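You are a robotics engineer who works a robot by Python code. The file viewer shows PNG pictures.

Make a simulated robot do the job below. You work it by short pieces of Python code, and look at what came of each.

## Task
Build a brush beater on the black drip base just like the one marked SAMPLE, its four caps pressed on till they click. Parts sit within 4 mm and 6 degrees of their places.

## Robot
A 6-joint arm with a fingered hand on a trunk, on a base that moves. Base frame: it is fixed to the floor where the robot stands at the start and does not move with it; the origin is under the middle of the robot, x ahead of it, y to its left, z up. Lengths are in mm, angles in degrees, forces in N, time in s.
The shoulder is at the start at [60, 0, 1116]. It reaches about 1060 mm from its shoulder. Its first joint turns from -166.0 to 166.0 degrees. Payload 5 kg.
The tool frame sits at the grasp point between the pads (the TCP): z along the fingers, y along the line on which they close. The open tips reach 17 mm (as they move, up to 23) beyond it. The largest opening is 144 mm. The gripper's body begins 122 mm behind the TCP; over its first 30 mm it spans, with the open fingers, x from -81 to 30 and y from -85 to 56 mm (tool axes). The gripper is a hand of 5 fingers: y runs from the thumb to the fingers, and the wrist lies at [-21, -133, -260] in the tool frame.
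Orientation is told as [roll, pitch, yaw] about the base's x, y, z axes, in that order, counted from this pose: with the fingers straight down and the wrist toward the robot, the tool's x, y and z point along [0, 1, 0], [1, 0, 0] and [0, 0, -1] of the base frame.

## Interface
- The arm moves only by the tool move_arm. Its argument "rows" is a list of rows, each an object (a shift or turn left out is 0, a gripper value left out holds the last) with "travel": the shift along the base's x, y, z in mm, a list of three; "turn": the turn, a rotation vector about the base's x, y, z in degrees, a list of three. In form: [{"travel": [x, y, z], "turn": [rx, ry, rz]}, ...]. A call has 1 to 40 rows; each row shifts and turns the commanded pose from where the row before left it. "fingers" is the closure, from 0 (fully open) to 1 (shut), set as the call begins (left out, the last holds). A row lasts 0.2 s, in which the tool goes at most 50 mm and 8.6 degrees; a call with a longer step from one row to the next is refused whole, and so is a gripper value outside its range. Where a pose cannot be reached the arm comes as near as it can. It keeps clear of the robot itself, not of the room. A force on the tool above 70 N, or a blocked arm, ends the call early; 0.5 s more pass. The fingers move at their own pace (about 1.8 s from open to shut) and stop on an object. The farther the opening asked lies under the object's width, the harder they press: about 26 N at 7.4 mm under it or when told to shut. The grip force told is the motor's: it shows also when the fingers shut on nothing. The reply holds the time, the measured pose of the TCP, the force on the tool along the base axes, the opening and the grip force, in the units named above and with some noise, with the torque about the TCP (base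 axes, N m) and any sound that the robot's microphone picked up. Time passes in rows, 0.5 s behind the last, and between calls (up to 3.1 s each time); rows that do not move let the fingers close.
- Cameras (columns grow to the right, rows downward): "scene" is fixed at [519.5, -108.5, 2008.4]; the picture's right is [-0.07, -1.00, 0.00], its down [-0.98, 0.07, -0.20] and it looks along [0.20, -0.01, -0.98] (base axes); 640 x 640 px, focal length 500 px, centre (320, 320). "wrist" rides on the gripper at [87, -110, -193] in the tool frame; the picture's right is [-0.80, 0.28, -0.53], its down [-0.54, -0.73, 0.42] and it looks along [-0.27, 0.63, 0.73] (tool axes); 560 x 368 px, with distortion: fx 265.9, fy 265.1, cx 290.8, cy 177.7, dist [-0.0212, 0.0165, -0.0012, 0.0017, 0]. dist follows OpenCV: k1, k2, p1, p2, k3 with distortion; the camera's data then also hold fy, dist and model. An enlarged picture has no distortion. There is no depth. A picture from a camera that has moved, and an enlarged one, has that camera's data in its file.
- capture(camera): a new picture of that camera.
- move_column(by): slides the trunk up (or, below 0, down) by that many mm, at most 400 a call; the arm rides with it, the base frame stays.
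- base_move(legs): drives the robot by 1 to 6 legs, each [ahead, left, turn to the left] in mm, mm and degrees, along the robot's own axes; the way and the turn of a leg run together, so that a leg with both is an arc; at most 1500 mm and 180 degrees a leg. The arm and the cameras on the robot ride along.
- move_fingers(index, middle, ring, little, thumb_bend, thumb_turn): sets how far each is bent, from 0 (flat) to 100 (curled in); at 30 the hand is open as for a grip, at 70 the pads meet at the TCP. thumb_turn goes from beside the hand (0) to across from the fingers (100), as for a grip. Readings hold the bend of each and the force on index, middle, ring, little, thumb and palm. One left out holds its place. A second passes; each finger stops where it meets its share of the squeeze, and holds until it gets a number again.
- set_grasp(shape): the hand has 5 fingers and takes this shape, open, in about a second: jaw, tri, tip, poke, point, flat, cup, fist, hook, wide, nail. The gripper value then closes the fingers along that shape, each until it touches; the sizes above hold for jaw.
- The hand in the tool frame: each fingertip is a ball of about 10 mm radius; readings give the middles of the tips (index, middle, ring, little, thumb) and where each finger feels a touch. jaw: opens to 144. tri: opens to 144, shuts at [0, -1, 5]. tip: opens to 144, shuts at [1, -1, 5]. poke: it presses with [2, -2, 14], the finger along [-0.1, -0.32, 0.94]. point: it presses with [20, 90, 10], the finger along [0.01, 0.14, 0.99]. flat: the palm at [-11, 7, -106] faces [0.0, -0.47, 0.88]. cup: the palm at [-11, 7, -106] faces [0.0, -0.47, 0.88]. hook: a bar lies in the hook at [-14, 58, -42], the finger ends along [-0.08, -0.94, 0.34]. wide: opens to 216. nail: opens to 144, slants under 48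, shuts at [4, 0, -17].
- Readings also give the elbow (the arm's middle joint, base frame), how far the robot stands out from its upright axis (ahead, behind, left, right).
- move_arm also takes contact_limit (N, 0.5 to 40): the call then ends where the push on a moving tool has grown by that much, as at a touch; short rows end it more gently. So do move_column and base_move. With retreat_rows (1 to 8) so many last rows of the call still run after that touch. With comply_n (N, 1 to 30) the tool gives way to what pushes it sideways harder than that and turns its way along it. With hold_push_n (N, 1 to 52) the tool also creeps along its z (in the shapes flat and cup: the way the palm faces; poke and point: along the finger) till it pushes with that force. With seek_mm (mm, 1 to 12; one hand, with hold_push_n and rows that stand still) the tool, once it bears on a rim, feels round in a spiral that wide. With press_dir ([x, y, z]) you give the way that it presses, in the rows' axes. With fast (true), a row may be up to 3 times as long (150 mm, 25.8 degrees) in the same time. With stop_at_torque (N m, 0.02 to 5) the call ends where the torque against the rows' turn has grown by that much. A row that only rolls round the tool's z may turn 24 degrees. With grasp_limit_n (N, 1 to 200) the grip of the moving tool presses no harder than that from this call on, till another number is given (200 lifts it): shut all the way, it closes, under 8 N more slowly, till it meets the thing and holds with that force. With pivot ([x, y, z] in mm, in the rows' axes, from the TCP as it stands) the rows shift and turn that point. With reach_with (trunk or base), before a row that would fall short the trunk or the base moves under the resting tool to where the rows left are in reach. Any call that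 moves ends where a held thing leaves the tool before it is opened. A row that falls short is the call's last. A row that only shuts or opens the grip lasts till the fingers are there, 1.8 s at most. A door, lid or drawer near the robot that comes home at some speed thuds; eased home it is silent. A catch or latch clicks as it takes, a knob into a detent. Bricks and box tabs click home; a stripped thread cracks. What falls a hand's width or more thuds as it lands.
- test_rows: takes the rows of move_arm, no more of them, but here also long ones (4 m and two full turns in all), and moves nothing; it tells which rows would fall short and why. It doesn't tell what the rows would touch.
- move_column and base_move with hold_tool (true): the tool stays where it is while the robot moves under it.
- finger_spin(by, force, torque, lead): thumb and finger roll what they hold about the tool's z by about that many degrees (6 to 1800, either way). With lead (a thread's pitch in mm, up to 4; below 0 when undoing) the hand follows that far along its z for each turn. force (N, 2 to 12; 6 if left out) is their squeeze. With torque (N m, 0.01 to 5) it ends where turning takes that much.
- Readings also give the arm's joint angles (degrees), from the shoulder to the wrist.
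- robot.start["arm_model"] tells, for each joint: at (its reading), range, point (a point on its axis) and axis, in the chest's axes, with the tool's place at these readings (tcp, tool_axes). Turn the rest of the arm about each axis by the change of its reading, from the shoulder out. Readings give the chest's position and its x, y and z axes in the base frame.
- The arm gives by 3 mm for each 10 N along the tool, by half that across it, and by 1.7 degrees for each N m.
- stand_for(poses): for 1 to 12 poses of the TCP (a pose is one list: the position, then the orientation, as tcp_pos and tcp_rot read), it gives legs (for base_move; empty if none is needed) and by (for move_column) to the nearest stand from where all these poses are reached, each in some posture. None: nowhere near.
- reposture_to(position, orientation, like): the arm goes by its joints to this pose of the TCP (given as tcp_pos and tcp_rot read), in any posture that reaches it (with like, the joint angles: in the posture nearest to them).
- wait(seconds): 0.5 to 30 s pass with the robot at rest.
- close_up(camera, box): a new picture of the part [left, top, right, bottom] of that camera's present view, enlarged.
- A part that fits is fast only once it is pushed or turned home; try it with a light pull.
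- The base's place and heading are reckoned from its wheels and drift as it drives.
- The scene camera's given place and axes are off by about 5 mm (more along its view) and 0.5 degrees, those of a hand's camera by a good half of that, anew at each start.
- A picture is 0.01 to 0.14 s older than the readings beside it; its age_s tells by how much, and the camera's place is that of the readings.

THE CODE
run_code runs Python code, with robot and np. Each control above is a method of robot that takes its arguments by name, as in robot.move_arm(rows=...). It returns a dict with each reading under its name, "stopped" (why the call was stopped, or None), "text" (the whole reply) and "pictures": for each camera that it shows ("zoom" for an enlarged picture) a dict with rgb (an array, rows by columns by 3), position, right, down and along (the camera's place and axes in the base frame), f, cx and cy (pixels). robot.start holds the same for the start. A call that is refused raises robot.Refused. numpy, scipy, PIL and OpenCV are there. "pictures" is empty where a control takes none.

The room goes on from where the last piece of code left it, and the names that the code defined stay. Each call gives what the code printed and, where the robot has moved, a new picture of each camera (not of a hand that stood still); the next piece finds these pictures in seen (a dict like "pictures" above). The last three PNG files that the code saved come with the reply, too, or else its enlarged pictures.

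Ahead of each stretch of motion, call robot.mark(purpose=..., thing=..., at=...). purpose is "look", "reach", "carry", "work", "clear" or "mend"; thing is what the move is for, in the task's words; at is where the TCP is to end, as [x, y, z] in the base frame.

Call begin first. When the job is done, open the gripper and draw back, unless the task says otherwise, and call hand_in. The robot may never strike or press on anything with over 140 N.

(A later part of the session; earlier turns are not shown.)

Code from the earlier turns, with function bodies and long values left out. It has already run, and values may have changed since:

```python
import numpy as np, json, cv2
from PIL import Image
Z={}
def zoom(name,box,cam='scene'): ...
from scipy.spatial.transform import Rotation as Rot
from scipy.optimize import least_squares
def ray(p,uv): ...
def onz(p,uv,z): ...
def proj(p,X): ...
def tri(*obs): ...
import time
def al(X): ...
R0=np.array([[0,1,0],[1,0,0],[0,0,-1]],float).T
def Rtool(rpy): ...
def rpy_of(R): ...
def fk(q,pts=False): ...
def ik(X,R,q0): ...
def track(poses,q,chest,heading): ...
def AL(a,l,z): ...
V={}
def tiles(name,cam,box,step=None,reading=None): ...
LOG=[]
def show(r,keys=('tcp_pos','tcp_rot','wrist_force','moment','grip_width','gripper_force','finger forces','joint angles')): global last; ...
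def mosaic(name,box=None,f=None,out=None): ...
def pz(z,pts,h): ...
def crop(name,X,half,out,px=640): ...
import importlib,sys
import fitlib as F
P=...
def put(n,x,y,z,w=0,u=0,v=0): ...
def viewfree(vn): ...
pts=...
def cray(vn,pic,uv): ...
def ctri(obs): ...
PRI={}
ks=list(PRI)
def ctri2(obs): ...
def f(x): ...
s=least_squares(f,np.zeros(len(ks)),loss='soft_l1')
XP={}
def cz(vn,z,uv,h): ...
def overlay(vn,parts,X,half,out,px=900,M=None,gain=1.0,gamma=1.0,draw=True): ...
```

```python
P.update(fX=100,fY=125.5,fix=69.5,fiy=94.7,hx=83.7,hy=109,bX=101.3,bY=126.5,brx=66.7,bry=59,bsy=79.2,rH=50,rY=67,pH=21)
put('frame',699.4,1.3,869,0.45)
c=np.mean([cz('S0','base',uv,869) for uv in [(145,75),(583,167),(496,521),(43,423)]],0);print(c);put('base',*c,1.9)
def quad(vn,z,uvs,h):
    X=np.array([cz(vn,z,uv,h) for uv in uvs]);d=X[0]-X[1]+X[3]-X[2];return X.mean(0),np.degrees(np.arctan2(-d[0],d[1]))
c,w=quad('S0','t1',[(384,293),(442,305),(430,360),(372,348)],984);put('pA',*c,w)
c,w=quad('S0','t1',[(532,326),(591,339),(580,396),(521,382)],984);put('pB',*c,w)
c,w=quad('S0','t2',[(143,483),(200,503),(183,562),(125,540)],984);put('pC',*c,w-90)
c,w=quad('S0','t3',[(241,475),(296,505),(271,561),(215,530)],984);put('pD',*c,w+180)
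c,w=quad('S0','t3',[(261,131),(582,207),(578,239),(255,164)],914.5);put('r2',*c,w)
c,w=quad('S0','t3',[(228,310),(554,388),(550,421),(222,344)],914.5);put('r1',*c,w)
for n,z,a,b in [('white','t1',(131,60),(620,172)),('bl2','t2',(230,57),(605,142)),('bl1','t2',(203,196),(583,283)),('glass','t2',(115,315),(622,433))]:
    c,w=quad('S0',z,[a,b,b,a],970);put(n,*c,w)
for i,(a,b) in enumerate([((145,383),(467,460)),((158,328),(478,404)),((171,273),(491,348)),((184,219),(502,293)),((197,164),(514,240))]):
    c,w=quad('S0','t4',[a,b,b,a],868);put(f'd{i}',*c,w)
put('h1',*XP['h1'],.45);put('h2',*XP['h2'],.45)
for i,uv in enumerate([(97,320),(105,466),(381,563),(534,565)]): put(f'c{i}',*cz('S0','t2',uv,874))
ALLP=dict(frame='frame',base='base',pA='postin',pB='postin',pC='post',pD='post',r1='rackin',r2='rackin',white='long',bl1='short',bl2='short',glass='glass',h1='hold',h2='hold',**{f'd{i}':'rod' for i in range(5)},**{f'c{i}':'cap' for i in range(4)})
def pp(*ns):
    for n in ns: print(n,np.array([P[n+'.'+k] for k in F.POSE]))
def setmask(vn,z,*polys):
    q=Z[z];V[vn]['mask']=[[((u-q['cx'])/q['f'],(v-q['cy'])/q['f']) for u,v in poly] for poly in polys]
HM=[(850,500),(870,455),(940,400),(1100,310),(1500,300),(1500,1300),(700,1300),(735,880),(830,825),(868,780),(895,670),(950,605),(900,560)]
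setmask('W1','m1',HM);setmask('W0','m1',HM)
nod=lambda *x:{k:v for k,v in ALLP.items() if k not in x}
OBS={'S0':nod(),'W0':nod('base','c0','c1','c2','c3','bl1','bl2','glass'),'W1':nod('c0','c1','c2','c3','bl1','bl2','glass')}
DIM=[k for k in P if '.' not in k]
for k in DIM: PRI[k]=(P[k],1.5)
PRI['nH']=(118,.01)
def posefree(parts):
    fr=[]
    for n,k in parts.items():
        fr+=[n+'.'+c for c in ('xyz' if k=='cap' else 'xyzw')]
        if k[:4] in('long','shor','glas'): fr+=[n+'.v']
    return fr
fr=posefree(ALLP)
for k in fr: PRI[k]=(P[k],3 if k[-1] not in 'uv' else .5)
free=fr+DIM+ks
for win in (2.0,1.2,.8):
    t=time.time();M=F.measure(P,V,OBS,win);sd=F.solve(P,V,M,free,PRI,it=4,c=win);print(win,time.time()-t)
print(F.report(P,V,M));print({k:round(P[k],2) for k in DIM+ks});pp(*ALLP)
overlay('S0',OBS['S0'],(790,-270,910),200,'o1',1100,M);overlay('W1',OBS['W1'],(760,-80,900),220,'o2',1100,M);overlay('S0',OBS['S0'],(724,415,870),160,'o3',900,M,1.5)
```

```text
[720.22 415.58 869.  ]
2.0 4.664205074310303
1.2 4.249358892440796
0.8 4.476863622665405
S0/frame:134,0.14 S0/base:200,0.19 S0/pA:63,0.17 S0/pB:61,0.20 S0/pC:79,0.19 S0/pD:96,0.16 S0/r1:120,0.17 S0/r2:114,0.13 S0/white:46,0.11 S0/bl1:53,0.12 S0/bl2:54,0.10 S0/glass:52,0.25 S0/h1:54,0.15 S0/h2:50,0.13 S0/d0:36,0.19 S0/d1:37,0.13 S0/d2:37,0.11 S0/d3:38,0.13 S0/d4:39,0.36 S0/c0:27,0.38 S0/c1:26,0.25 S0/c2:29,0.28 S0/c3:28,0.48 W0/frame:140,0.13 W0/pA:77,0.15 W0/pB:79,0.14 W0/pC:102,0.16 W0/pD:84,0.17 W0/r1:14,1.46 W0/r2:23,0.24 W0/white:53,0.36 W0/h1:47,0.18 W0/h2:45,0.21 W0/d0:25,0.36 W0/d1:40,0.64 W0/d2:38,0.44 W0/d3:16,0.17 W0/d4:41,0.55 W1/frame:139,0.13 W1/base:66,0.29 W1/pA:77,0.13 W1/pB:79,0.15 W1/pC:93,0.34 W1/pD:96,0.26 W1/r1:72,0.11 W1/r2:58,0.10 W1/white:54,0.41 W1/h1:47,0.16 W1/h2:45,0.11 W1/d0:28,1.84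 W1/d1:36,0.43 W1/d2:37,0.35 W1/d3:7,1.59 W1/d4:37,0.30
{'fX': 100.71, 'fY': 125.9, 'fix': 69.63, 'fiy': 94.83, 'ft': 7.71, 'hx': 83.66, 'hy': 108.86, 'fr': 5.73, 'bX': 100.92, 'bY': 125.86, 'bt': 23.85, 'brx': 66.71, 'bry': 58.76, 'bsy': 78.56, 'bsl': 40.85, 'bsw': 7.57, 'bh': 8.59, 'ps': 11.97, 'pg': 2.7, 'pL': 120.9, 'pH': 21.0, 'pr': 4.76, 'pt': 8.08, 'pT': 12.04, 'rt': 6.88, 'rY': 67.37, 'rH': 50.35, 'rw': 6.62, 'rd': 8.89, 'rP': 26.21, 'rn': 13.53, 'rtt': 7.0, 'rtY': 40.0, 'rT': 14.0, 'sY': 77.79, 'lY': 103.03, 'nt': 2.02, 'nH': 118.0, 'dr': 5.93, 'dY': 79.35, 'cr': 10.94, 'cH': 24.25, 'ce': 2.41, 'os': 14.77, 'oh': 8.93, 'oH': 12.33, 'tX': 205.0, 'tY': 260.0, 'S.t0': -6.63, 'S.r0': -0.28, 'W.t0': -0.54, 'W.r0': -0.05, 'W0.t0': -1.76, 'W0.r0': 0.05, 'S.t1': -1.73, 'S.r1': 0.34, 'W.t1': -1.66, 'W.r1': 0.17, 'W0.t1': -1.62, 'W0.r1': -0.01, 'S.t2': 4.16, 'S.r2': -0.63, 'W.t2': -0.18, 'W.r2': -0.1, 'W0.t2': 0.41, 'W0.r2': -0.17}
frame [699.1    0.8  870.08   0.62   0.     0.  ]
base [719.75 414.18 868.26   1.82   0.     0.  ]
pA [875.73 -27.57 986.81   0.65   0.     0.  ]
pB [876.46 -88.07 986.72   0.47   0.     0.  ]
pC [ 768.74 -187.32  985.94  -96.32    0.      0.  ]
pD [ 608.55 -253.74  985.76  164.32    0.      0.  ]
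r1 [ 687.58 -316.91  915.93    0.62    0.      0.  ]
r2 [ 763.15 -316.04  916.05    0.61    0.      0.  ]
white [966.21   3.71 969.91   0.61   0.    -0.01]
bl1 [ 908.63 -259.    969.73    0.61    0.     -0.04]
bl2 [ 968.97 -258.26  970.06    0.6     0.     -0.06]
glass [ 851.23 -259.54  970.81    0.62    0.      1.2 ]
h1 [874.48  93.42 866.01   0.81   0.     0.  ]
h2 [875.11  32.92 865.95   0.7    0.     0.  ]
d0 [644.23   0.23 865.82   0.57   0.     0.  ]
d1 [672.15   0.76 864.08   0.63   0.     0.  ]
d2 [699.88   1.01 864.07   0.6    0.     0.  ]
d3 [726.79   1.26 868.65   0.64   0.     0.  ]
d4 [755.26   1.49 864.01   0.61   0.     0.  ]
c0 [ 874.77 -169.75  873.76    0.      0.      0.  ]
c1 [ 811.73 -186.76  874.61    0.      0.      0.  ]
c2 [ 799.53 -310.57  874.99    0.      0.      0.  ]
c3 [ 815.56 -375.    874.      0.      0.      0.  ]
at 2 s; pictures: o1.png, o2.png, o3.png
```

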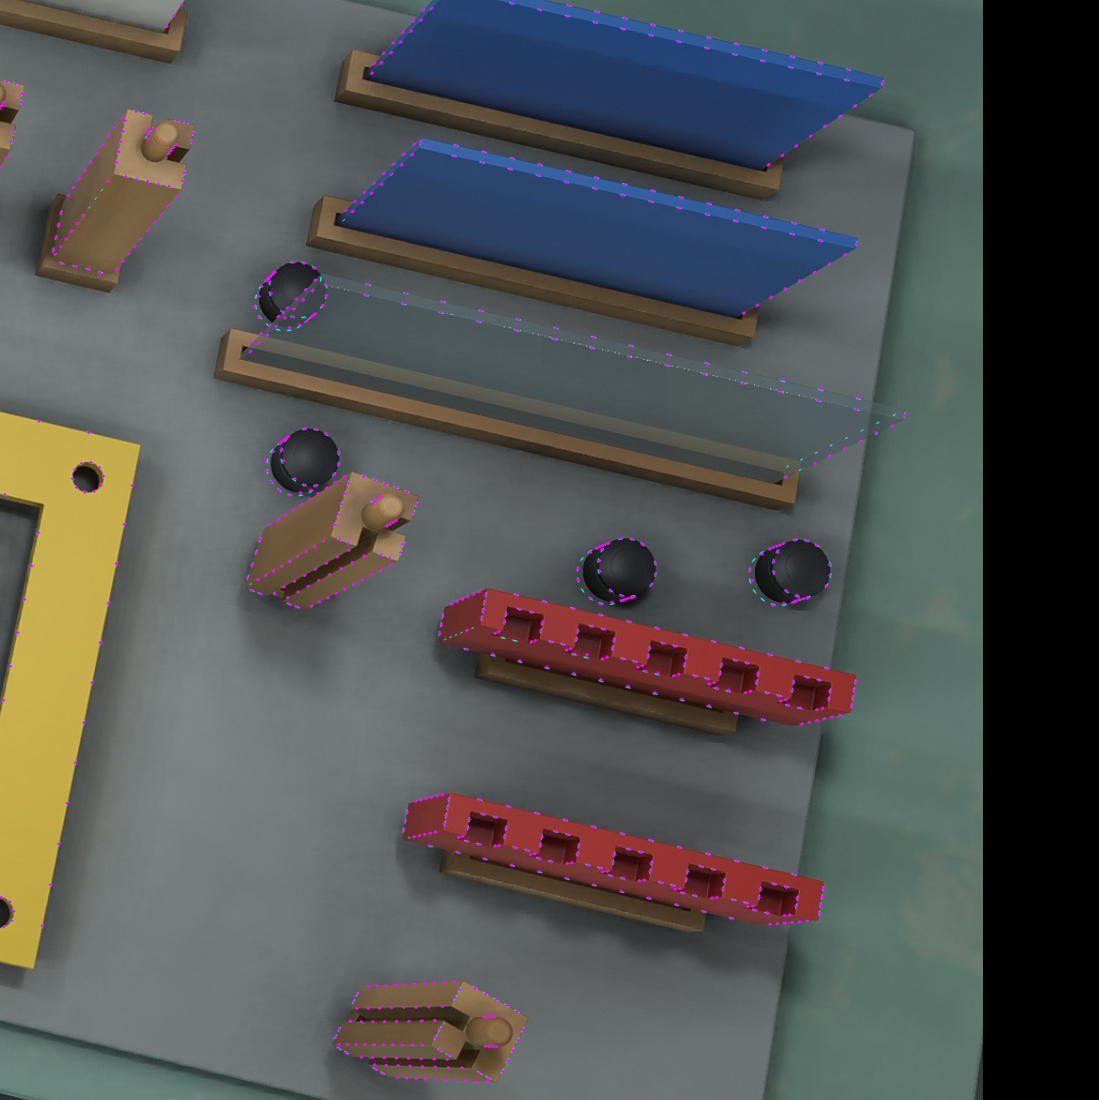

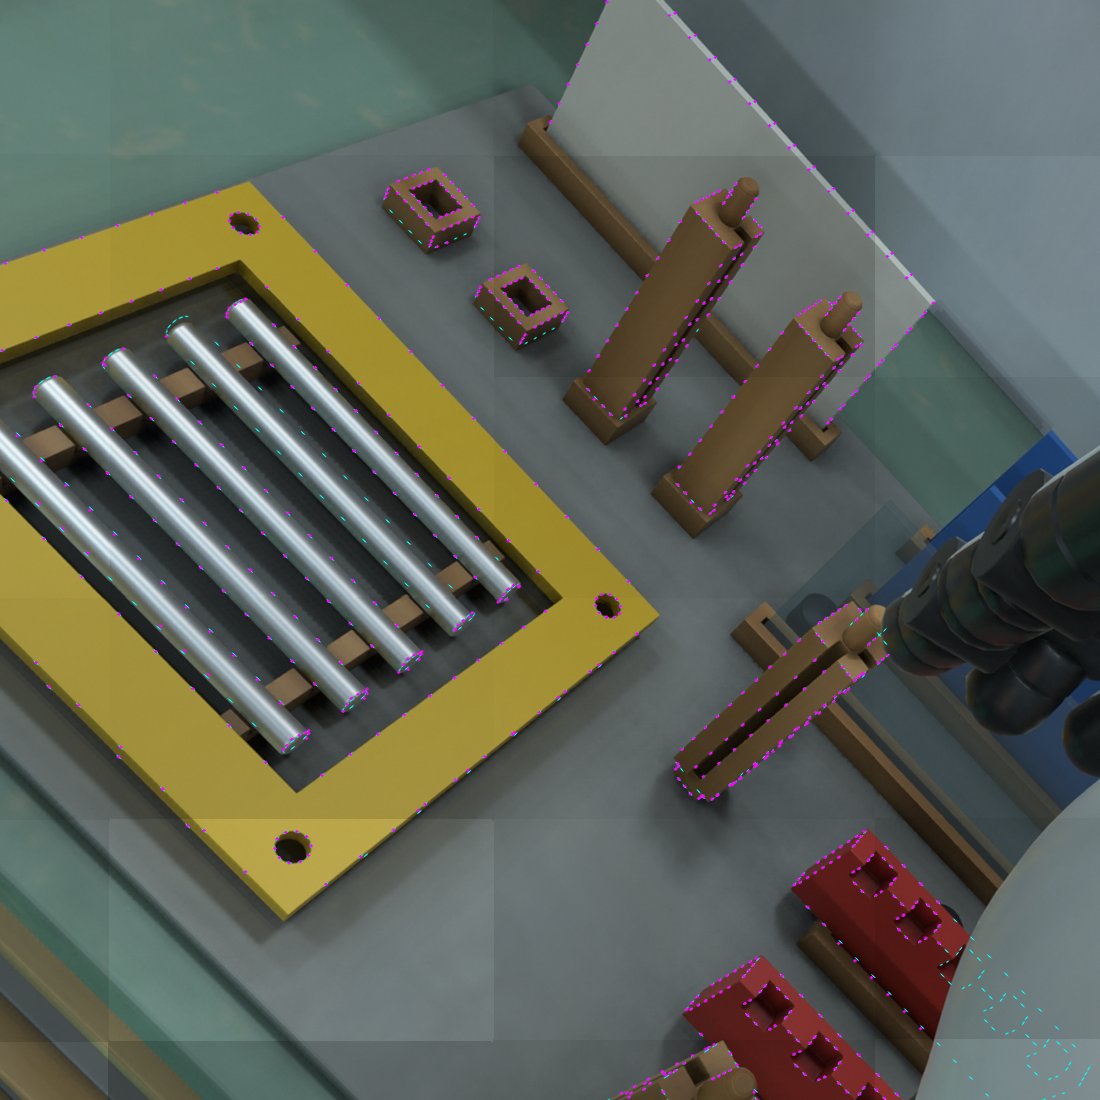

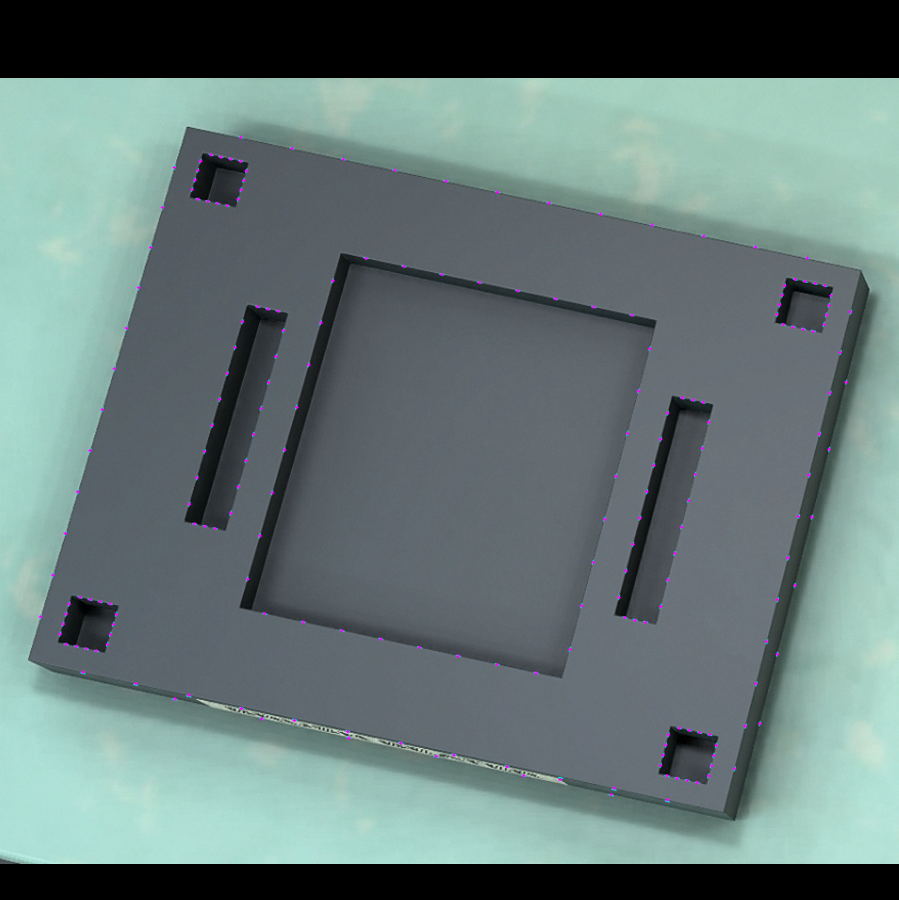

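```python
robot.mark(purpose='reach',thing='first red rack',at=list(AL(687.6,-316.9,899).round()))
r=show(robot.set_grasp(shape='tri'),('bend','fingertips','grip_width'))
tiles('Sh0','scene',[460,360,600,520]);mosaic('Sh0',out='m2');
```

```text
t 2.9 stopped: None al [ 571.08 -229.67 1144.8 ] bend [31.0, 30.0, 94.0, 93.0, 31.0, 97.0] | fingertips [[11.8, 81.3, 4.8], [-13.6, 82.1, 6.1], [-36.1, -9.7, -75.3], [-51.5, -14.2, -80.1], [-0.1, -82.7, 3.1]] | grip_width 142.1
at 3 s; pictures: scene, wrist, m2.png
```

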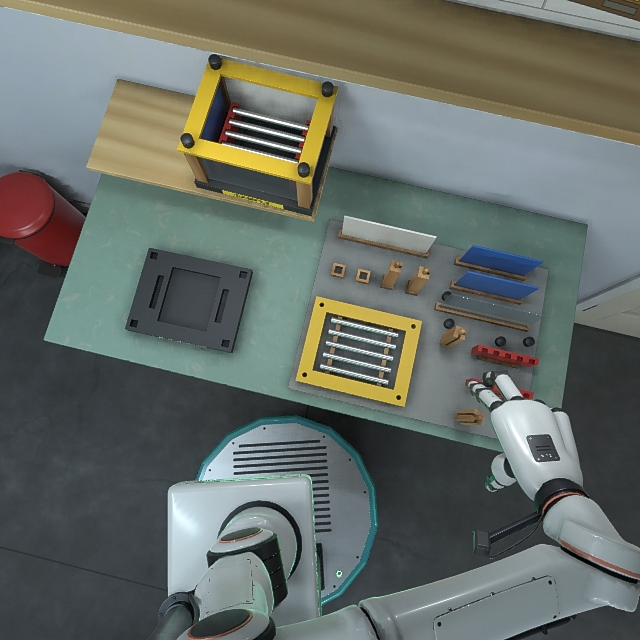

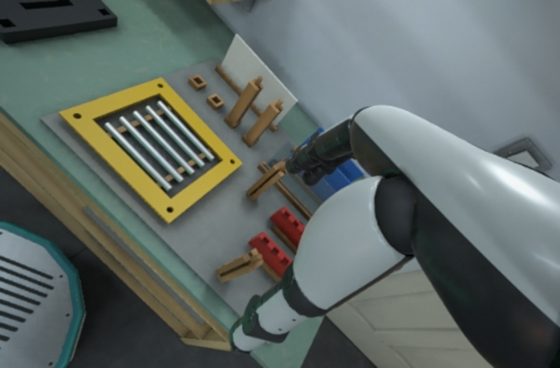

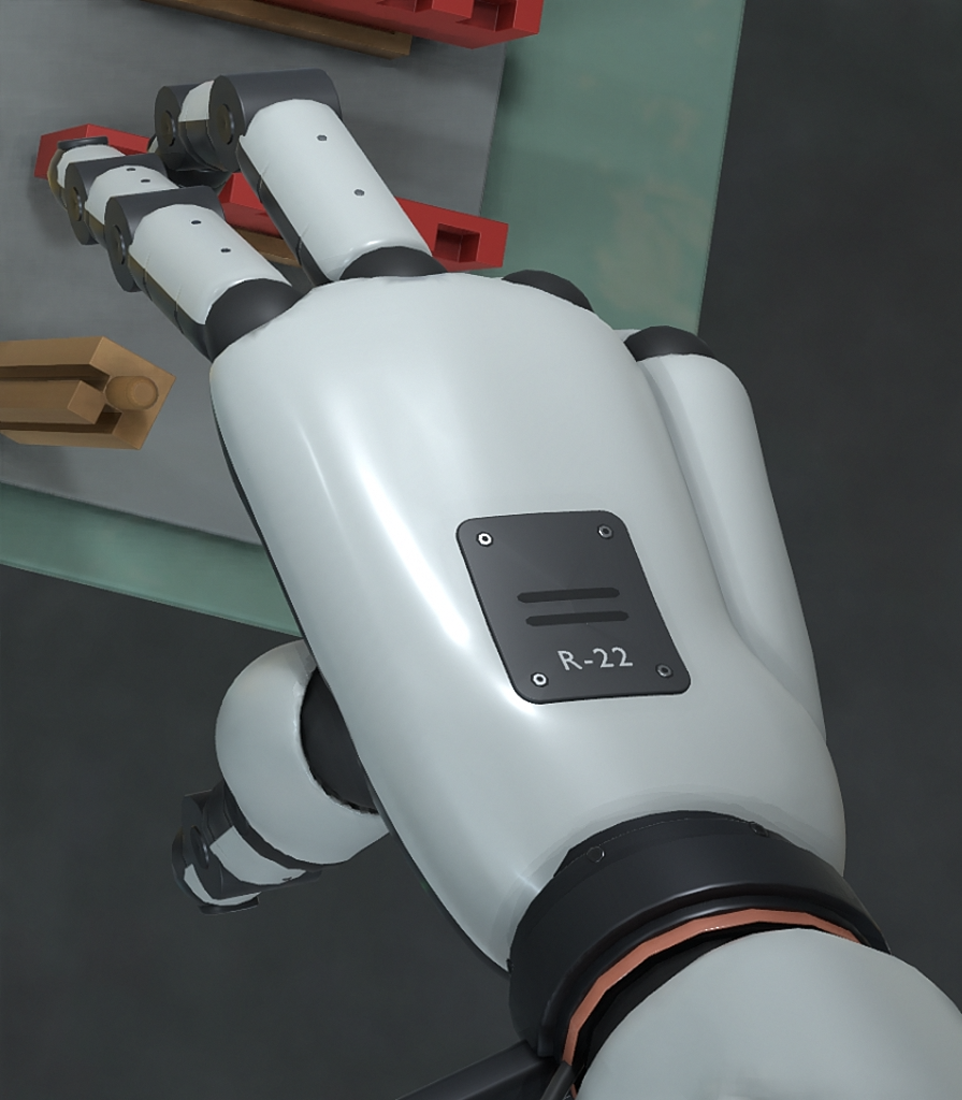

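```python
RW=F.RW
def Ral(w,u=0,v=0):  # tool rotation in the bench frame
    return F.rv((u,v,0))@F.rv((0,0,w))@R0
def ang(R):
    M=R@R0.T;z=M[:,2];ax=np.cross([0,0,1],z);s=np.linalg.norm(ax);t=ax/s*np.degrees(np.arctan2(s,z[2])) if s>1e-9 else np.zeros(3)
    Y=F.rv(t).T@M;return np.array([np.degrees(np.arctan2(Y[1,0],Y[0,0])),t[0],t[1]])
MOUNT=[]
def campose(p):
    R=RW@np.array([p['right'],p['down'],p['along']]).T;U,_,W=np.linalg.svd(R);return U@W,RW@np.array(p['position'])
def addmount(r,p):
    Rc,oc=campose(p);Rt=RW@Rtool(r['tcp_rot']);X=RW@np.array(r['tcp_pos']);MOUNT.append((Rc.T@(X-oc),Rc.T@Rt))
def tcp_of(p):
    Rc,oc=campose(p);return oc+Rc@np.mean([m[0] for m in MOUNT],0),Rc@Rot.from_matrix([m[1] for m in MOUNT]).mean().as_matrix()
def now(): return tcp_of(robot.capture(camera='wrist')['pictures']['wrist'])
addmount(robot.start,robot.start['pictures']['wrist']);addmount(LOG[0],V['W1']['tiles'][0]);addmount(last,seen['wrist'])
def path(X0,R0_,wps,vmax=45,wmax=7.5,acc=18,vend=None,blend=25):
    # wps: list of (pos,R); rounded corners, eased speed
    Xs=[np.array(X0,float)]+[np.array(w[0],float) for w in wps];Rs=[R0_]+[w[1] for w in wps]
    D=[];
    for i in range(len(wps)):
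        rv_=Rot.from_matrix(Rs[i+1]@Rs[i].T).as_rotvec(degrees=True);L=max(np.linalg.norm(Xs[i+1]-Xs[i]),np.linalg.norm(rv_)*vmax/wmax,1e-6);D.append((L,rv_))
    S=np.r_[0,np.cumsum([d[0] for d in D])];tot=S[-1]
    def at(s):
        i=min(np.searchsorted(S,s,side='right')-1,len(D)-1);k=(s-S[i])/D[i][0];return Xs[i]+k*(Xs[i+1]-Xs[i]),F.rv(D[i][1]*k)@Rs[i]
    def atb(s):
        X,R=at(s)
        for i in range(1,len(D)):
            b=min(blend,D[i-1][0]/2,D[i][0]/2)
            if abs(s-S[i])<b:
                k=(s-S[i]+b)/(2*b);X=(1-k)**2*at(S[i]-b)[0]+2*k*(1-k)*Xs[i]+k*k*at(S[i]+b)[0]
        return X,R
    for n in range(1,200):
        i=np.arange(n);v=np.minimum(vmax,np.minimum(acc*(i+.7),acc*(n-i-.4)))
        if v.sum()>=tot: break
    ss=np.cumsum(v)*tot/v.sum();rows=[];Xp,Rp=Xs[0],Rs[0]
    for s in ss:
        X,R=atb(min(s,tot));rows.append(dict(travel=(RW.T@(X-Xp)).round(3).tolist(),turn=(RW.T@Rot.from_matrix(R@Rp.T).as_rotvec(degrees=True)).round(4).tolist()));Xp,Rp=X,R
    return rows
def after(r,keys=None):
    show(r) if keys is None else show(r,keys)
    X,R=now();
    if 'wrist' in r['pictures'] and len(MOUNT)<60: addmount(r,robot.capture(camera='wrist')['pictures']['wrist'])
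    print('   now',X,ang(R),'chest z',r['chest position'][2]);return r
def go(wps,hold=0,vmax=45,wmax=7.5,acc=18,blend=25,test=True,**kw):
    X,R=now();rows=path(X,R,wps,vmax,wmax,acc,blend=blend)+[dict(travel=[0,0,0])]*hold
    assert len(rows)<=40,len(rows)
    if test:
        tr=robot.test_rows(rows=rows)
        if 'short' in tr['text'] and 'none' not in tr['text'].lower(): print('TEST',tr['text'])
    return after(robot.move_arm(rows=rows,**kw))
def mark(pu,th,X): robot.mark(purpose=pu,thing=th,at=[float(a) for a in (RW.T@np.array(X,float)).round()])
X,R=now();print(X,ang(R))
rows=path(X,R,[((687.6,-316.9,1085),Ral(.62))]);print(robot.test_rows(rows=rows))
r=go([((687.6,-316.9,1085),Ral(.62))],fingers=0.75,test=False);print(r['fingertips'])
tiles('W2','wrist',[30,0,400,300])
r=after(robot.move_column(by=-125));print(r['fingertips'])
tiles('W3','wrist',[30,0,400,300]);mosaic('W2',out='m2');mosaic('W3',out='m3');
```

```text
[ 571.02 -229.76 1144.85] [17.32  0.1   0.08]
{'stopped': None, 'text': 'every row is in reach\nfingertips at the last pose, as now bent (base frame): [[641.0, -521.0, 1081.0], [635.0, -545.0, 1080.0], [540.0, -540.0, 1162.0], [531.0, -554.0, 1166.0], [481.0, -485.0, 1083.0]]', 'every row is in reach': '', 'fingertips at the last pose, as now bent (base frame)': [[641.0, -521.0, 1081.0], [635.0, -545.0, 1080.0], [540.0, -540.0, 1162.0], [531.0, -554.0, 1166.0], [481.0, -485.0, 1083.0]], 'pictures': {}}
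t 5.3 stopped: None al [ 689.24 -316.09 1084.5 ] tcp_pos [561.4, -509.7, 1084.5] | tcp_rot [0.1, 0.1, -16.9] | wrist_force [-0.8, -0.5, -0.1] | moment [0.0, -0.03, 0.0] | grip_width 34.8 | gripper_force 0.2 | finger forces [0.1, 0.0, 0.0, 0.0, 0.0, 0.1] | joint angles [73.5, 15.7, 0.0, 93.7, 20.7, 64.2, -92.3]
   extra {"joints allow a turn about the tool's z of": [40.0, -70.0]}
   now [ 689.5  -316.09 1084.36] [0.73 0.15 0.12] chest z 1116.0
[[11.5, 27.3, 5.7], [-13.5, 27.3, 5.1], [-35.4, -9.6, -79.1], [-51.0, -12.4, -86.9], [-0.2, -28.8, 4.1]]
t 7.4 stopped: None al [ 688.51 -316.43  960.2 ] tcp_pos [560.6, -509.8, 960.2] | tcp_rot [0.1, 0.1, -16.9] | wrist_force [0.9, 0.3, 0.6] | moment [-0.01, 0.02, 0.0] | grip_width 34.9 | gripper_force 0.1 | finger forces [0.0, 0.0, 0.1, 0.0, 0.0, 0.0] | joint angles [73.6, 15.7, 0.0, 93.6, 20.6, 64.3, -92.3]
   now [ 688.09 -317.49  959.34] [0.65 0.21 0.13] chest z 990.0
[[11.5, 27.3, 5.7], [-13.5, 27.3, 5.1], [-35.4, -9.6, -79.1], [-51.9, -11.8, -87.5], [-0.2, -28.8, 4.1]]
at 7 s; pictures: scene, wrist, m2.png, m3.png
```

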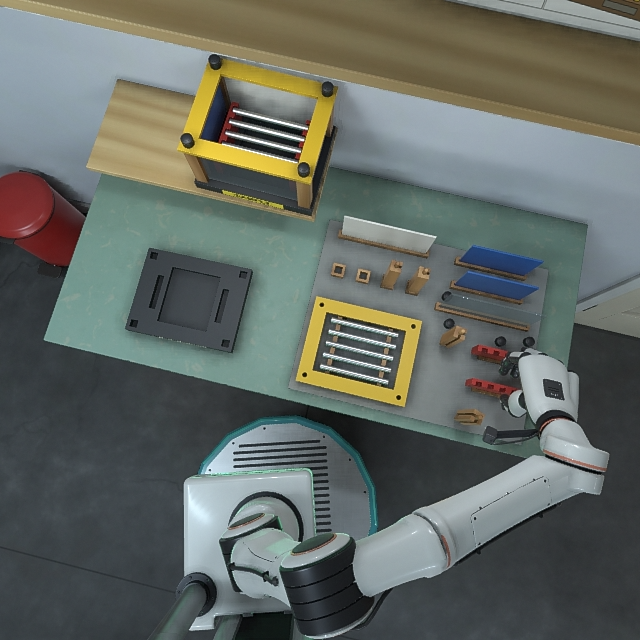

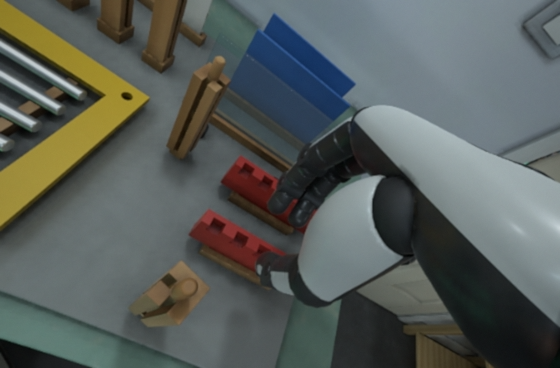

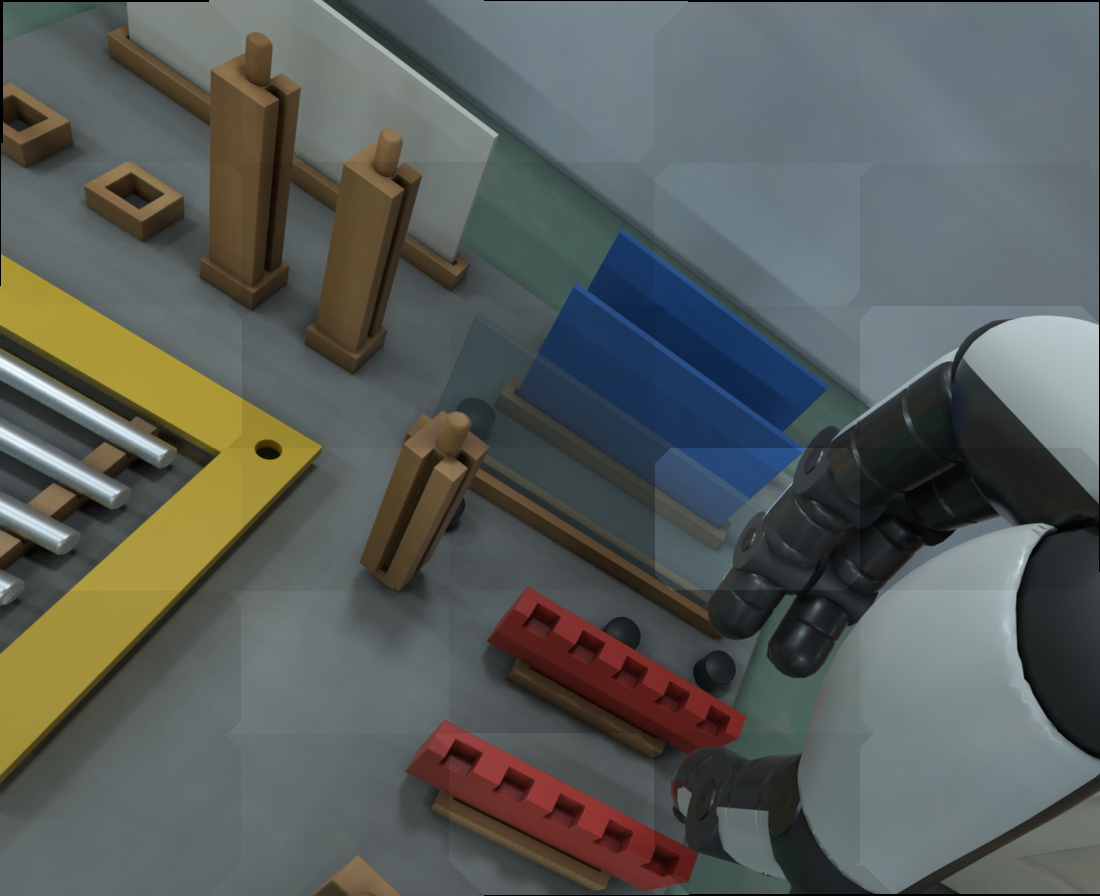

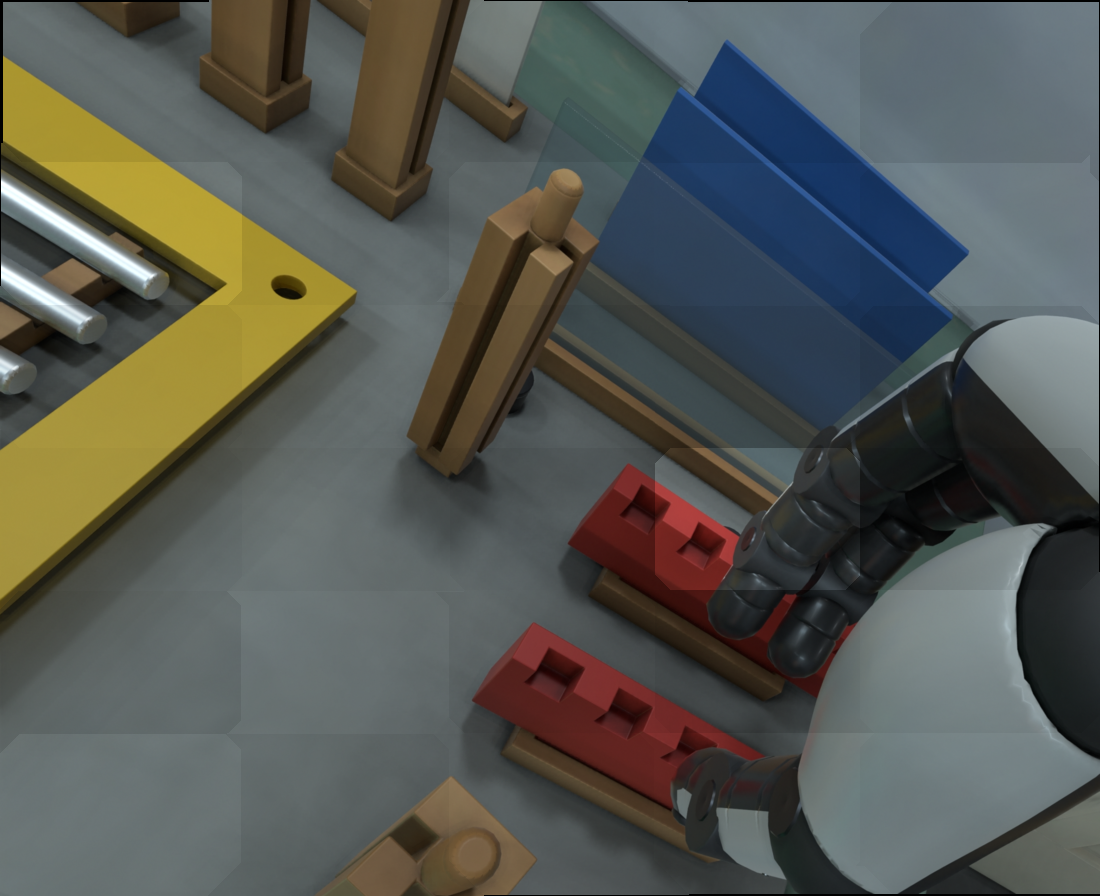

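```python
tiles('W3','wrist',[120,250,280,340]);tiles('W2','wrist',[120,250,280,368])
HT=[(700,610),(730,520),(810,425),(985,315),(1700,300),(1700,1300),(800,1300),(780,885),(720,875),(675,835),(665,780),(700,742),(790,750),(800,690),(765,670),(760,645),(715,640)]
setmask('W2','m2',HT);setmask('W3','m3',HT)
for i in range(5): P[f'd{i}.z']=864.1;P[f'd{i}.x']=644.5+27.7*i;P[f'd{i}.y']=.3+.3*i;PRI[f'd{i}.z']=(864.1,2)
OBS['W2']=nod('base','c0','c1','d0');OBS['W3']=nod('base','c0','c1','c2','c3','d0','d1','h1')
for vn in('W1','W2','W3'):
    viewfree(vn)
    for c in '012': PRI[vn+'.t'+c]=(0,.4);PRI[vn+'.r'+c]=(0,.04)
PRI['S.f']=(0,.3);PRI['W.f']=(0,.3)
EX=[({f'd{i}.z':1,'d0.z':-1},0,.05) for i in range(1,5)]+[({'pC.z':1,'pD.z':-1},0,.05),({'r1.z':1,'r2.z':-1},0,.05),({'bl1.z':1,'bl2.z':-1},0,.05),({'bl1.z':1,'white.z':-1},0,.05)]+[({f'c{i}.z':1,'c0.z':-1},0,.05) for i in range(1,4)]
def camkeys(): return [k for k in PRI if k[0] in 'SW' and '.' in k]
def pcam():
    for k in sorted({k.split('.')[0] for k in camkeys()}): print(k,'t',np.array([P[k+'.t'+c] for c in '012']),'r',np.array([P[k+'.r'+c] for c in '012']).round(3).tolist(),round(P.get(k+'.f',0),3))
free=fr+DIM+camkeys()
for win in (3,2.0,1.2,.7):
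    M=F.measure(P,V,OBS,win);sd=F.solve(P,V,M,free,PRI,it=4,c=win,extra=EX)
print(F.report(P,V,M));print({k:round(P[k],2) for k in DIM});pcam();pp(*ALLP)
overlay('W2',OBS['W2'],(800,-330,880),90,'o1',900,M,1.3);overlay('W3',OBS['W3'],(740,-260,900),130,'o2',1000,M);overlay('S0',OBS['S0'],(806,-340,865),50,'o3',800,M,1.5,draw=False)
```

```text
S0/frame:134,0.13 S0/base:200,0.18 S0/pA:63,0.13 S0/pB:60,0.17 S0/pC:78,0.12 S0/pD:96,0.17 S0/r1:120,0.19 S0/r2:114,0.16 S0/white:46,0.14 S0/bl1:53,0.28 S0/bl2:54,0.26 S0/glass:53,0.42 S0/h1:53,0.11 S0/h2:53,0.14 S0/d0:37,0.21 S0/d1:38,0.40 S0/d2:37,0.40 S0/d3:40,0.25 S0/d4:39,0.67 S0/c0:29,0.25 S0/c1:26,0.14 S0/c2:31,0.34 S0/c3:31,0.26 W0/frame:140,0.14 W0/pA:77,0.13 W0/pB:78,0.16 W0/pC:102,0.16 W0/pD:84,0.17 W0/r1:11,0.58 W0/r2:22,0.26 W0/white:53,0.24 W0/h1:53,0.13 W0/h2:53,0.18 W0/d0:38,0.45 W0/d1:38,0.68 W0/d2:39,0.53 W0/d3:36,0.40 W0/d4:40,0.32 W1/frame:139,0.14 W1/base:66,0.32 W1/pA:77,0.13 W1/pB:79,0.18 W1/pC:92,0.33 W1/pD:96,0.27 W1/r1:71,0.16 W1/r2:56,0.09 W1/white:54,0.25 W1/h1:53,0.13 W1/h2:53,0.17 W1/d0:38,0.25 W1/d1:39,0.35 W1/d2:39,0.33 W1/d3:40,0.32 W1/d4:36,0.37 W2/frame:49,0.12 W2/pA:76,0.21 W2/pB:75,0.19 W2/pC:93,0.22 W2/pD:12,1.65 W2/r1:67,0.21 W2/r2:114,0.21 W2/white:30,0.18 W2/bl1:39,0.18 W2/bl2:38,0.20 W2/glass:30,0.19 W2/h1:32,0.11 W2/h2:53,0.10 W2/d1:8,2.22 W2/d2:14,1.33 W2/d3:17,0.77 W2/d4:22,0.44 W2/c2:13,0.28 W2/c3:27,0.32 W3/frame:42,0.14 W3/pA:23,0.32 W3/pB:41,0.23 W3/pC:95,0.33 W3/pD:67,0.51 W3/r1:70,0.25 W3/r2:56,0.39 W3/white:9,0.21 W3/bl1:40,0.20 W3/bl2:34,0.12 W3/glass:27,0.45 W3/h2:11,0.44 W3/d2:10,1.38 W3/d3:13,1.32 W3/d4:18,0.69
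{'fX': 100.54, 'fY': 125.68, 'fix': 69.52, 'fiy': 94.7, 'ft': 7.77, 'hx': 83.53, 'hy': 108.68, 'fr': 5.74, 'bX': 100.77, 'bY': 125.66, 'bt': 23.82, 'brx': 66.61, 'bry': 58.67, 'bsy': 78.44, 'bsl': 40.79, 'bsw': 7.56, 'bh': 8.58, 'ps': 11.94, 'pg': 2.7, 'pL': 120.75, 'pH': 21.0, 'pr': 4.77, 'pt': 8.07, 'pT': 12.03, 'rt': 6.91, 'rY': 67.26, 'rH': 51.75, 'rw': 6.6, 'rd': 8.95, 'rP': 26.16, 'rn': 13.41, 'rtt': 7.0, 'rtY': 40.0, 'rT': 14.0, 'sY': 77.66, 'lY': 102.9, 'nt': 2.1, 'nH': 118.0, 'dr': 6.01, 'dY': 79.21, 'cr': 10.92, 'cH': 22.44, 'ce': 5.8, 'os': 14.74, 'oh': 8.92, 'oH': 15.81, 'tX': 205.0, 'tY': 260.0}
S t [-6.82 -1.98  4.74] r [-0.303, 0.35, -0.588] 0.111
W t [-1.56 -1.9  -0.02] r [-0.075, 0.226, -0.014] 0.027
W0 t [-1.34 -1.72  0.23] r [0.034, 0.007, -0.102] 0
W1 t [ 0.16 -0.14 -0.07] r [-0.051, 0.021, 0.065] 0
W2 t [-0.45 -0.49  0.18] r [0.012, -0.001, -0.079] 0
W3 t [ 0.37  0.74 -0.51] r [-0.033, -0.029, 0.012] 0
frame [698.84   0.82 870.     0.59   0.     0.  ]
base [719.77 413.57 867.98   1.77   0.     0.  ]
pA [875.22 -27.59 986.63   0.68   0.     0.  ]
pB [875.87 -87.98 986.58   0.6    0.     0.  ]
pC [ 768.29 -187.05  985.73  -96.57    0.      0.  ]
pD [ 608.28 -253.24  985.72  164.35    0.      0.  ]
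r1 [ 687.14 -316.35  916.09    0.58    0.      0.  ]
r2 [ 762.56 -315.53  916.1     0.56    0.      0.  ]
white [965.57   3.54 969.7    0.59   0.    -0.06]
bl1 [ 907.89 -258.69  969.71    0.55    0.     -0.07]
bl2 [ 968.2  -258.07  969.69    0.54    0.     -0.1 ]
glass [ 850.85 -259.35  969.88    0.6     0.      1.27]
h1 [873.96  93.15 865.97   0.76   0.     0.  ]
h2 [874.56  32.77 865.96   0.72   0.     0.  ]
d0 [644.26   0.55 863.75   0.61   0.     0.  ]
d1 [672.05   0.69 863.76   0.63   0.     0.  ]
d2 [699.74   0.83 863.76   0.57   0.     0.  ]
d3 [727.38   1.17 863.75   0.55   0.     0.  ]
d4 [755.06   1.4  863.76   0.57   0.     0.  ]
c0 [ 875.49 -170.48  872.76    0.      0.      0.  ]
c1 [ 812.68 -187.79  872.76    0.      0.      0.  ]
c2 [ 800.37 -312.11  872.76    0.      0.      0.  ]
c3 [ 816.03 -376.2   872.76    0.      0.      0.  ]
at 7 s; pictures: o1.png, o2.png, o3.png
```

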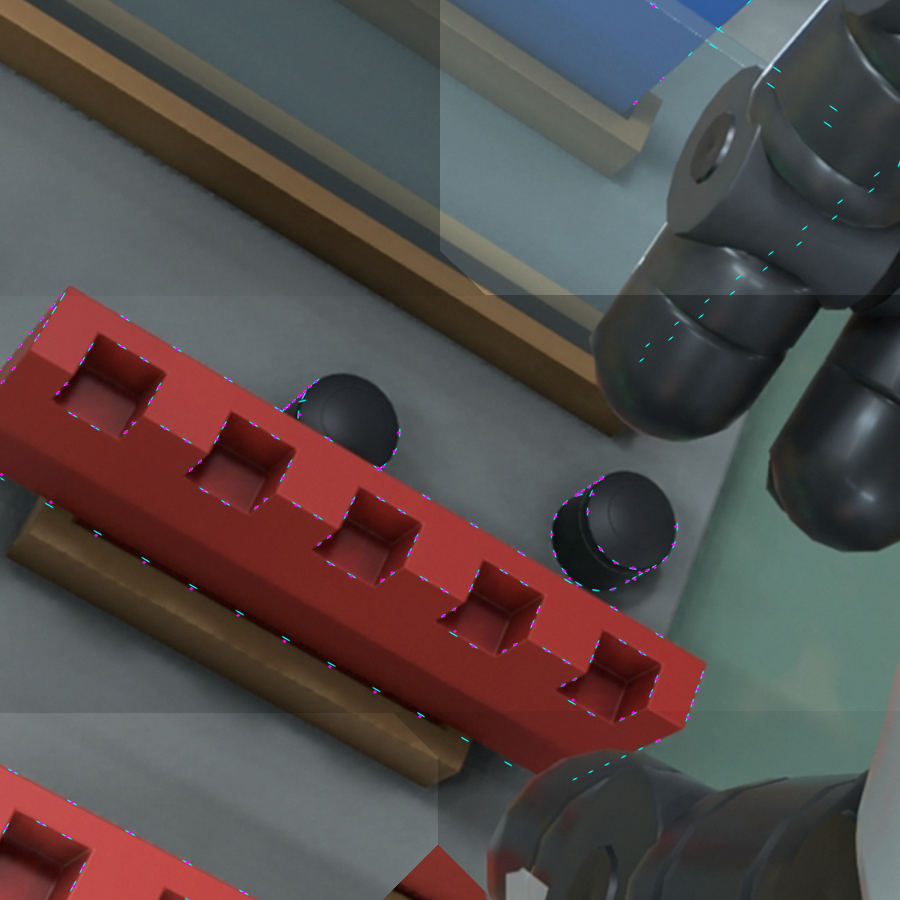

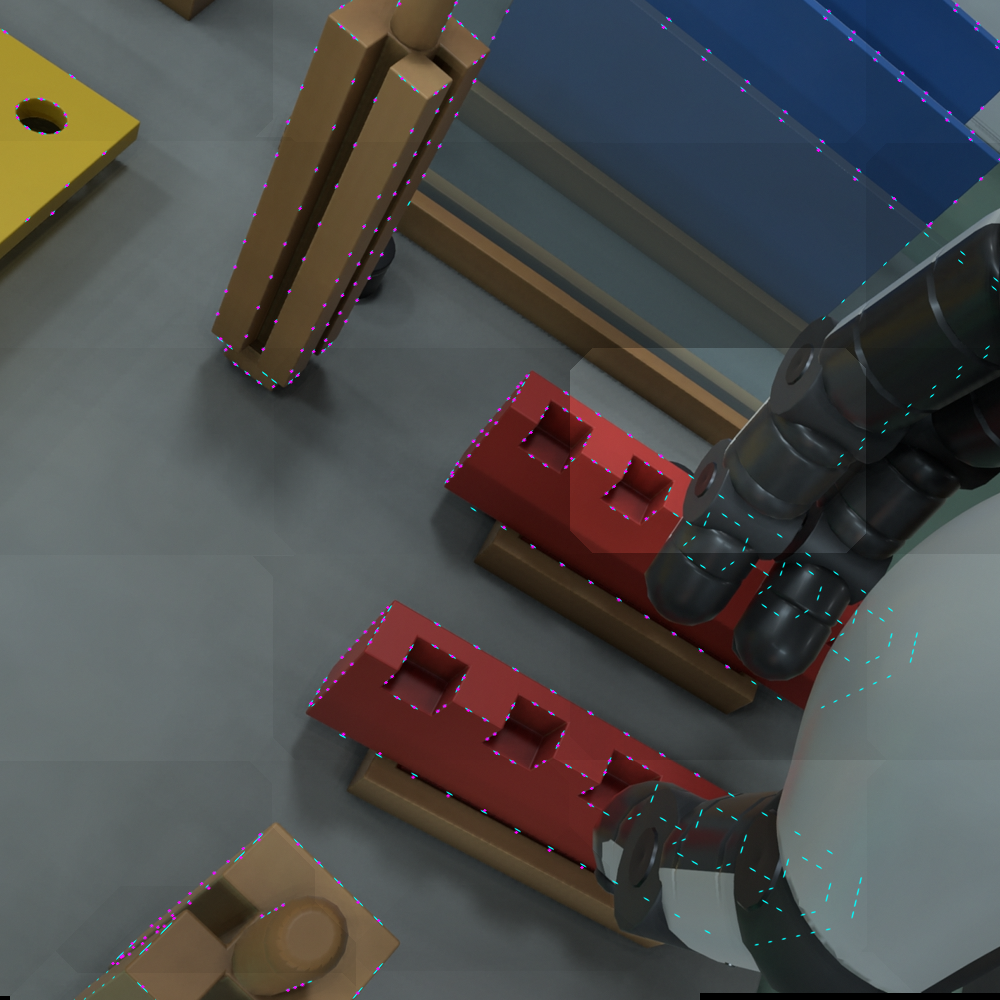

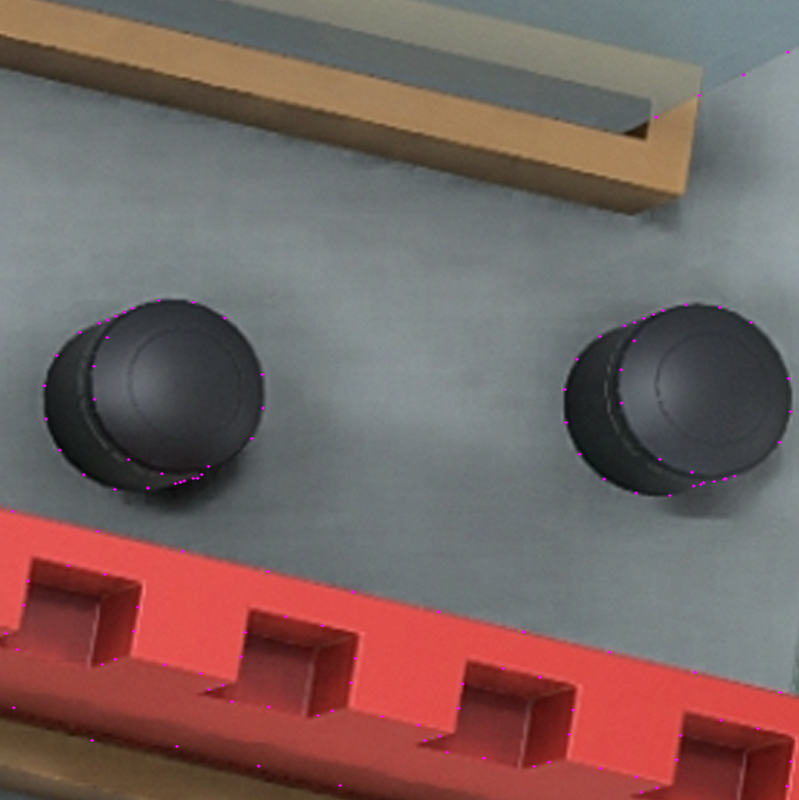

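```python
P['pT']=14.8;P['rT']=14.6;PRI['pT']=(14.8,.3);PRI['rT']=(14.6,.5)
EST=[np.array([688.7,-316.6,959.5]),Ral(.68,.15,.12)]
def meas(r):
    Xc,Rc=now();X=RW@np.array(r['tcp_pos']);R=RW@Rtool(r['tcp_rot'])
    return (X+Xc)/2,Rot.from_matrix([R,Rc]).mean().as_matrix()
def after(r,pred=None,keys=None):
    show(r,keys or ('wrist_force','moment','grip_width','gripper_force','finger forces','joint angles'))
    if 'wrist' in r['pictures'] and len(MOUNT)<80: addmount(r,robot.capture(camera='wrist')['pictures']['wrist'])
    X,R=meas(r);msg=f'   meas {X} {ang(R)}'
    if pred is not None:
        msg+=f' err {X-pred[0]} {Rot.from_matrix(R@pred[1].T).as_rotvec(degrees=True)}'
        if r['stopped'] is None and np.linalg.norm(X-pred[0])<1.5: X=(X+pred[0])/2;R=Rot.from_matrix([R,pred[1]]).mean().as_matrix()
    EST[:]=[X,R];print(msg,'chest z',r['chest position'][2]);return r
ZERO=dict(travel=[0,0,0])
def go(wps,hold=0,pre=0,vmax=45,wmax=7.5,acc=18,blend=25,test=True,**kw):
    rows=[ZERO]*pre+path(*EST,wps,vmax,wmax,acc,blend=blend)+[ZERO]*hold
    assert len(rows)<=40,len(rows)
    if test:
        tr=robot.test_rows(rows=rows)
        if 'every row is in reach' not in tr['text']: raise Exception(tr['text'])
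    return after(robot.move_arm(rows=rows,**kw),(np.array(wps[-1][0],float),wps[-1][1]))
def rel(d,rot=(0,0,0),**kw): return go([(EST[0]+np.array(d,float),F.rv(rot)@EST[1])],**kw)
def grip(f,n=1,**kw):
    r=after(robot.move_arm(rows=[ZERO]*n,fingers=f,**kw),tuple(EST));print('   tips',r['fingertips']);return r
r=go([((687.4,-316.2,899),Ral(.58))],acc=12)
r=grip(1.0)
print(r['text'])
```

```text
t 8.7 stopped: None al [ 687.11 -314.67  900.3 ] wrist_force [0.3, -0.5, 0.4] | moment [-0.02, -0.01, 0.02] | grip_width 34.9 | gripper_force 0.1 | finger forces [0.1, 0.1, 0.0, 0.1, 0.1, 0.0] | joint angles [73.5, 18.3, 0.0, 98.9, 26.8, 56.8, -96.6]
   extra {"joints allow a turn about the tool's z of": [30.0, -70.0]}
   meas [ 686.88 -315.04  899.32] [ 0.7  -0.12  0.08] err [-0.52  1.16  0.32] [-0.12  0.08  0.12] chest z 990.0
t 10.2 stopped: None al [ 686.92 -314.73  900.3 ] wrist_force [-0.7, -0.1, -0.2] | moment [0.06, -0.02, -0.04] | grip_width 8.9 | gripper_force 25.8 | finger forces [10.9, 8.8, 0.0, 0.0, 20.1, 0.0] | joint angles [73.5, 18.3, 0.0, 99.0, 26.9, 56.7, -96.5]
   extra {'mean force': [-0.09, 0.08, 0.16], 'touch': [[11.3, 5.6, 6.6], [-12.3, 6.4, 4.8], None, None, [0.0, -8.0, 4.5]], "joints allow a turn about the tool's z of": [30.0, -70.0]}
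   meas [ 686.71 -315.13  899.31] [ 0.68 -0.13  0.08] err [-0.43  0.49  0.14] [-0.08  0.04  0.04] chest z 990.0
   tips [[11.5, 13.1, 4.9], [-11.7, 12.4, 5.6], [-35.3, -11.2, -82.3], [-51.4, -10.7, -91.9], [0.0, -17.1, 3.6]]
time_s: 10.2
tcp_pos: [559.6, -507.7, 900.3]
tcp_rot: [-0.2, 0.0, -16.9]
wrist_force: [-0.7, -0.1, -0.2]
mean force: [-0.09, 0.08, 0.16]
moment: [0.06, -0.02, -0.04]
grip_width: 8.9
gripper_force: 25.8
shape: tri
bend: [68.0, 69.0, 97.0, 98.0, 67.0, 100.0]
finger forces: [10.9, 8.8, 0.0, 0.0, 20.1, 0.0]
fingertips: [[11.5, 13.1, 4.9], [-11.7, 12.4, 5.6], [-35.3, -11.2, -82.3], [-51.4, -10.7, -91.9], [0.0, -17.1, 3.6]]
touch: [[11.3, 5.6, 6.6], [-12.3, 6.4, 4.8], -, -, [0.0, -8.0, 4.5]]
joint angles: [73.5, 18.3, 0.0, 99.0, 26.9, 56.7, -96.5]
elbow: [319.3, -123.6, 1312.7]
joints allow a turn about the tool's z of: [30.0, -70.0]
trunk travel left (down, up): [-400.0, 190.0]
robot x, y, heading: [219.3, 18.7, 0.3]
stands out: [412.0, 319.0, 319.0, 623.0]
chest position: [215.4, 20.8, 990.0]
chest axes: [[1.0, -0.0026, -0.0001], [0.0026, 1.0, 0.0011], [0.0001, -0.0011, 1.0]]
at 10 s; pictures: scene, wrist
```

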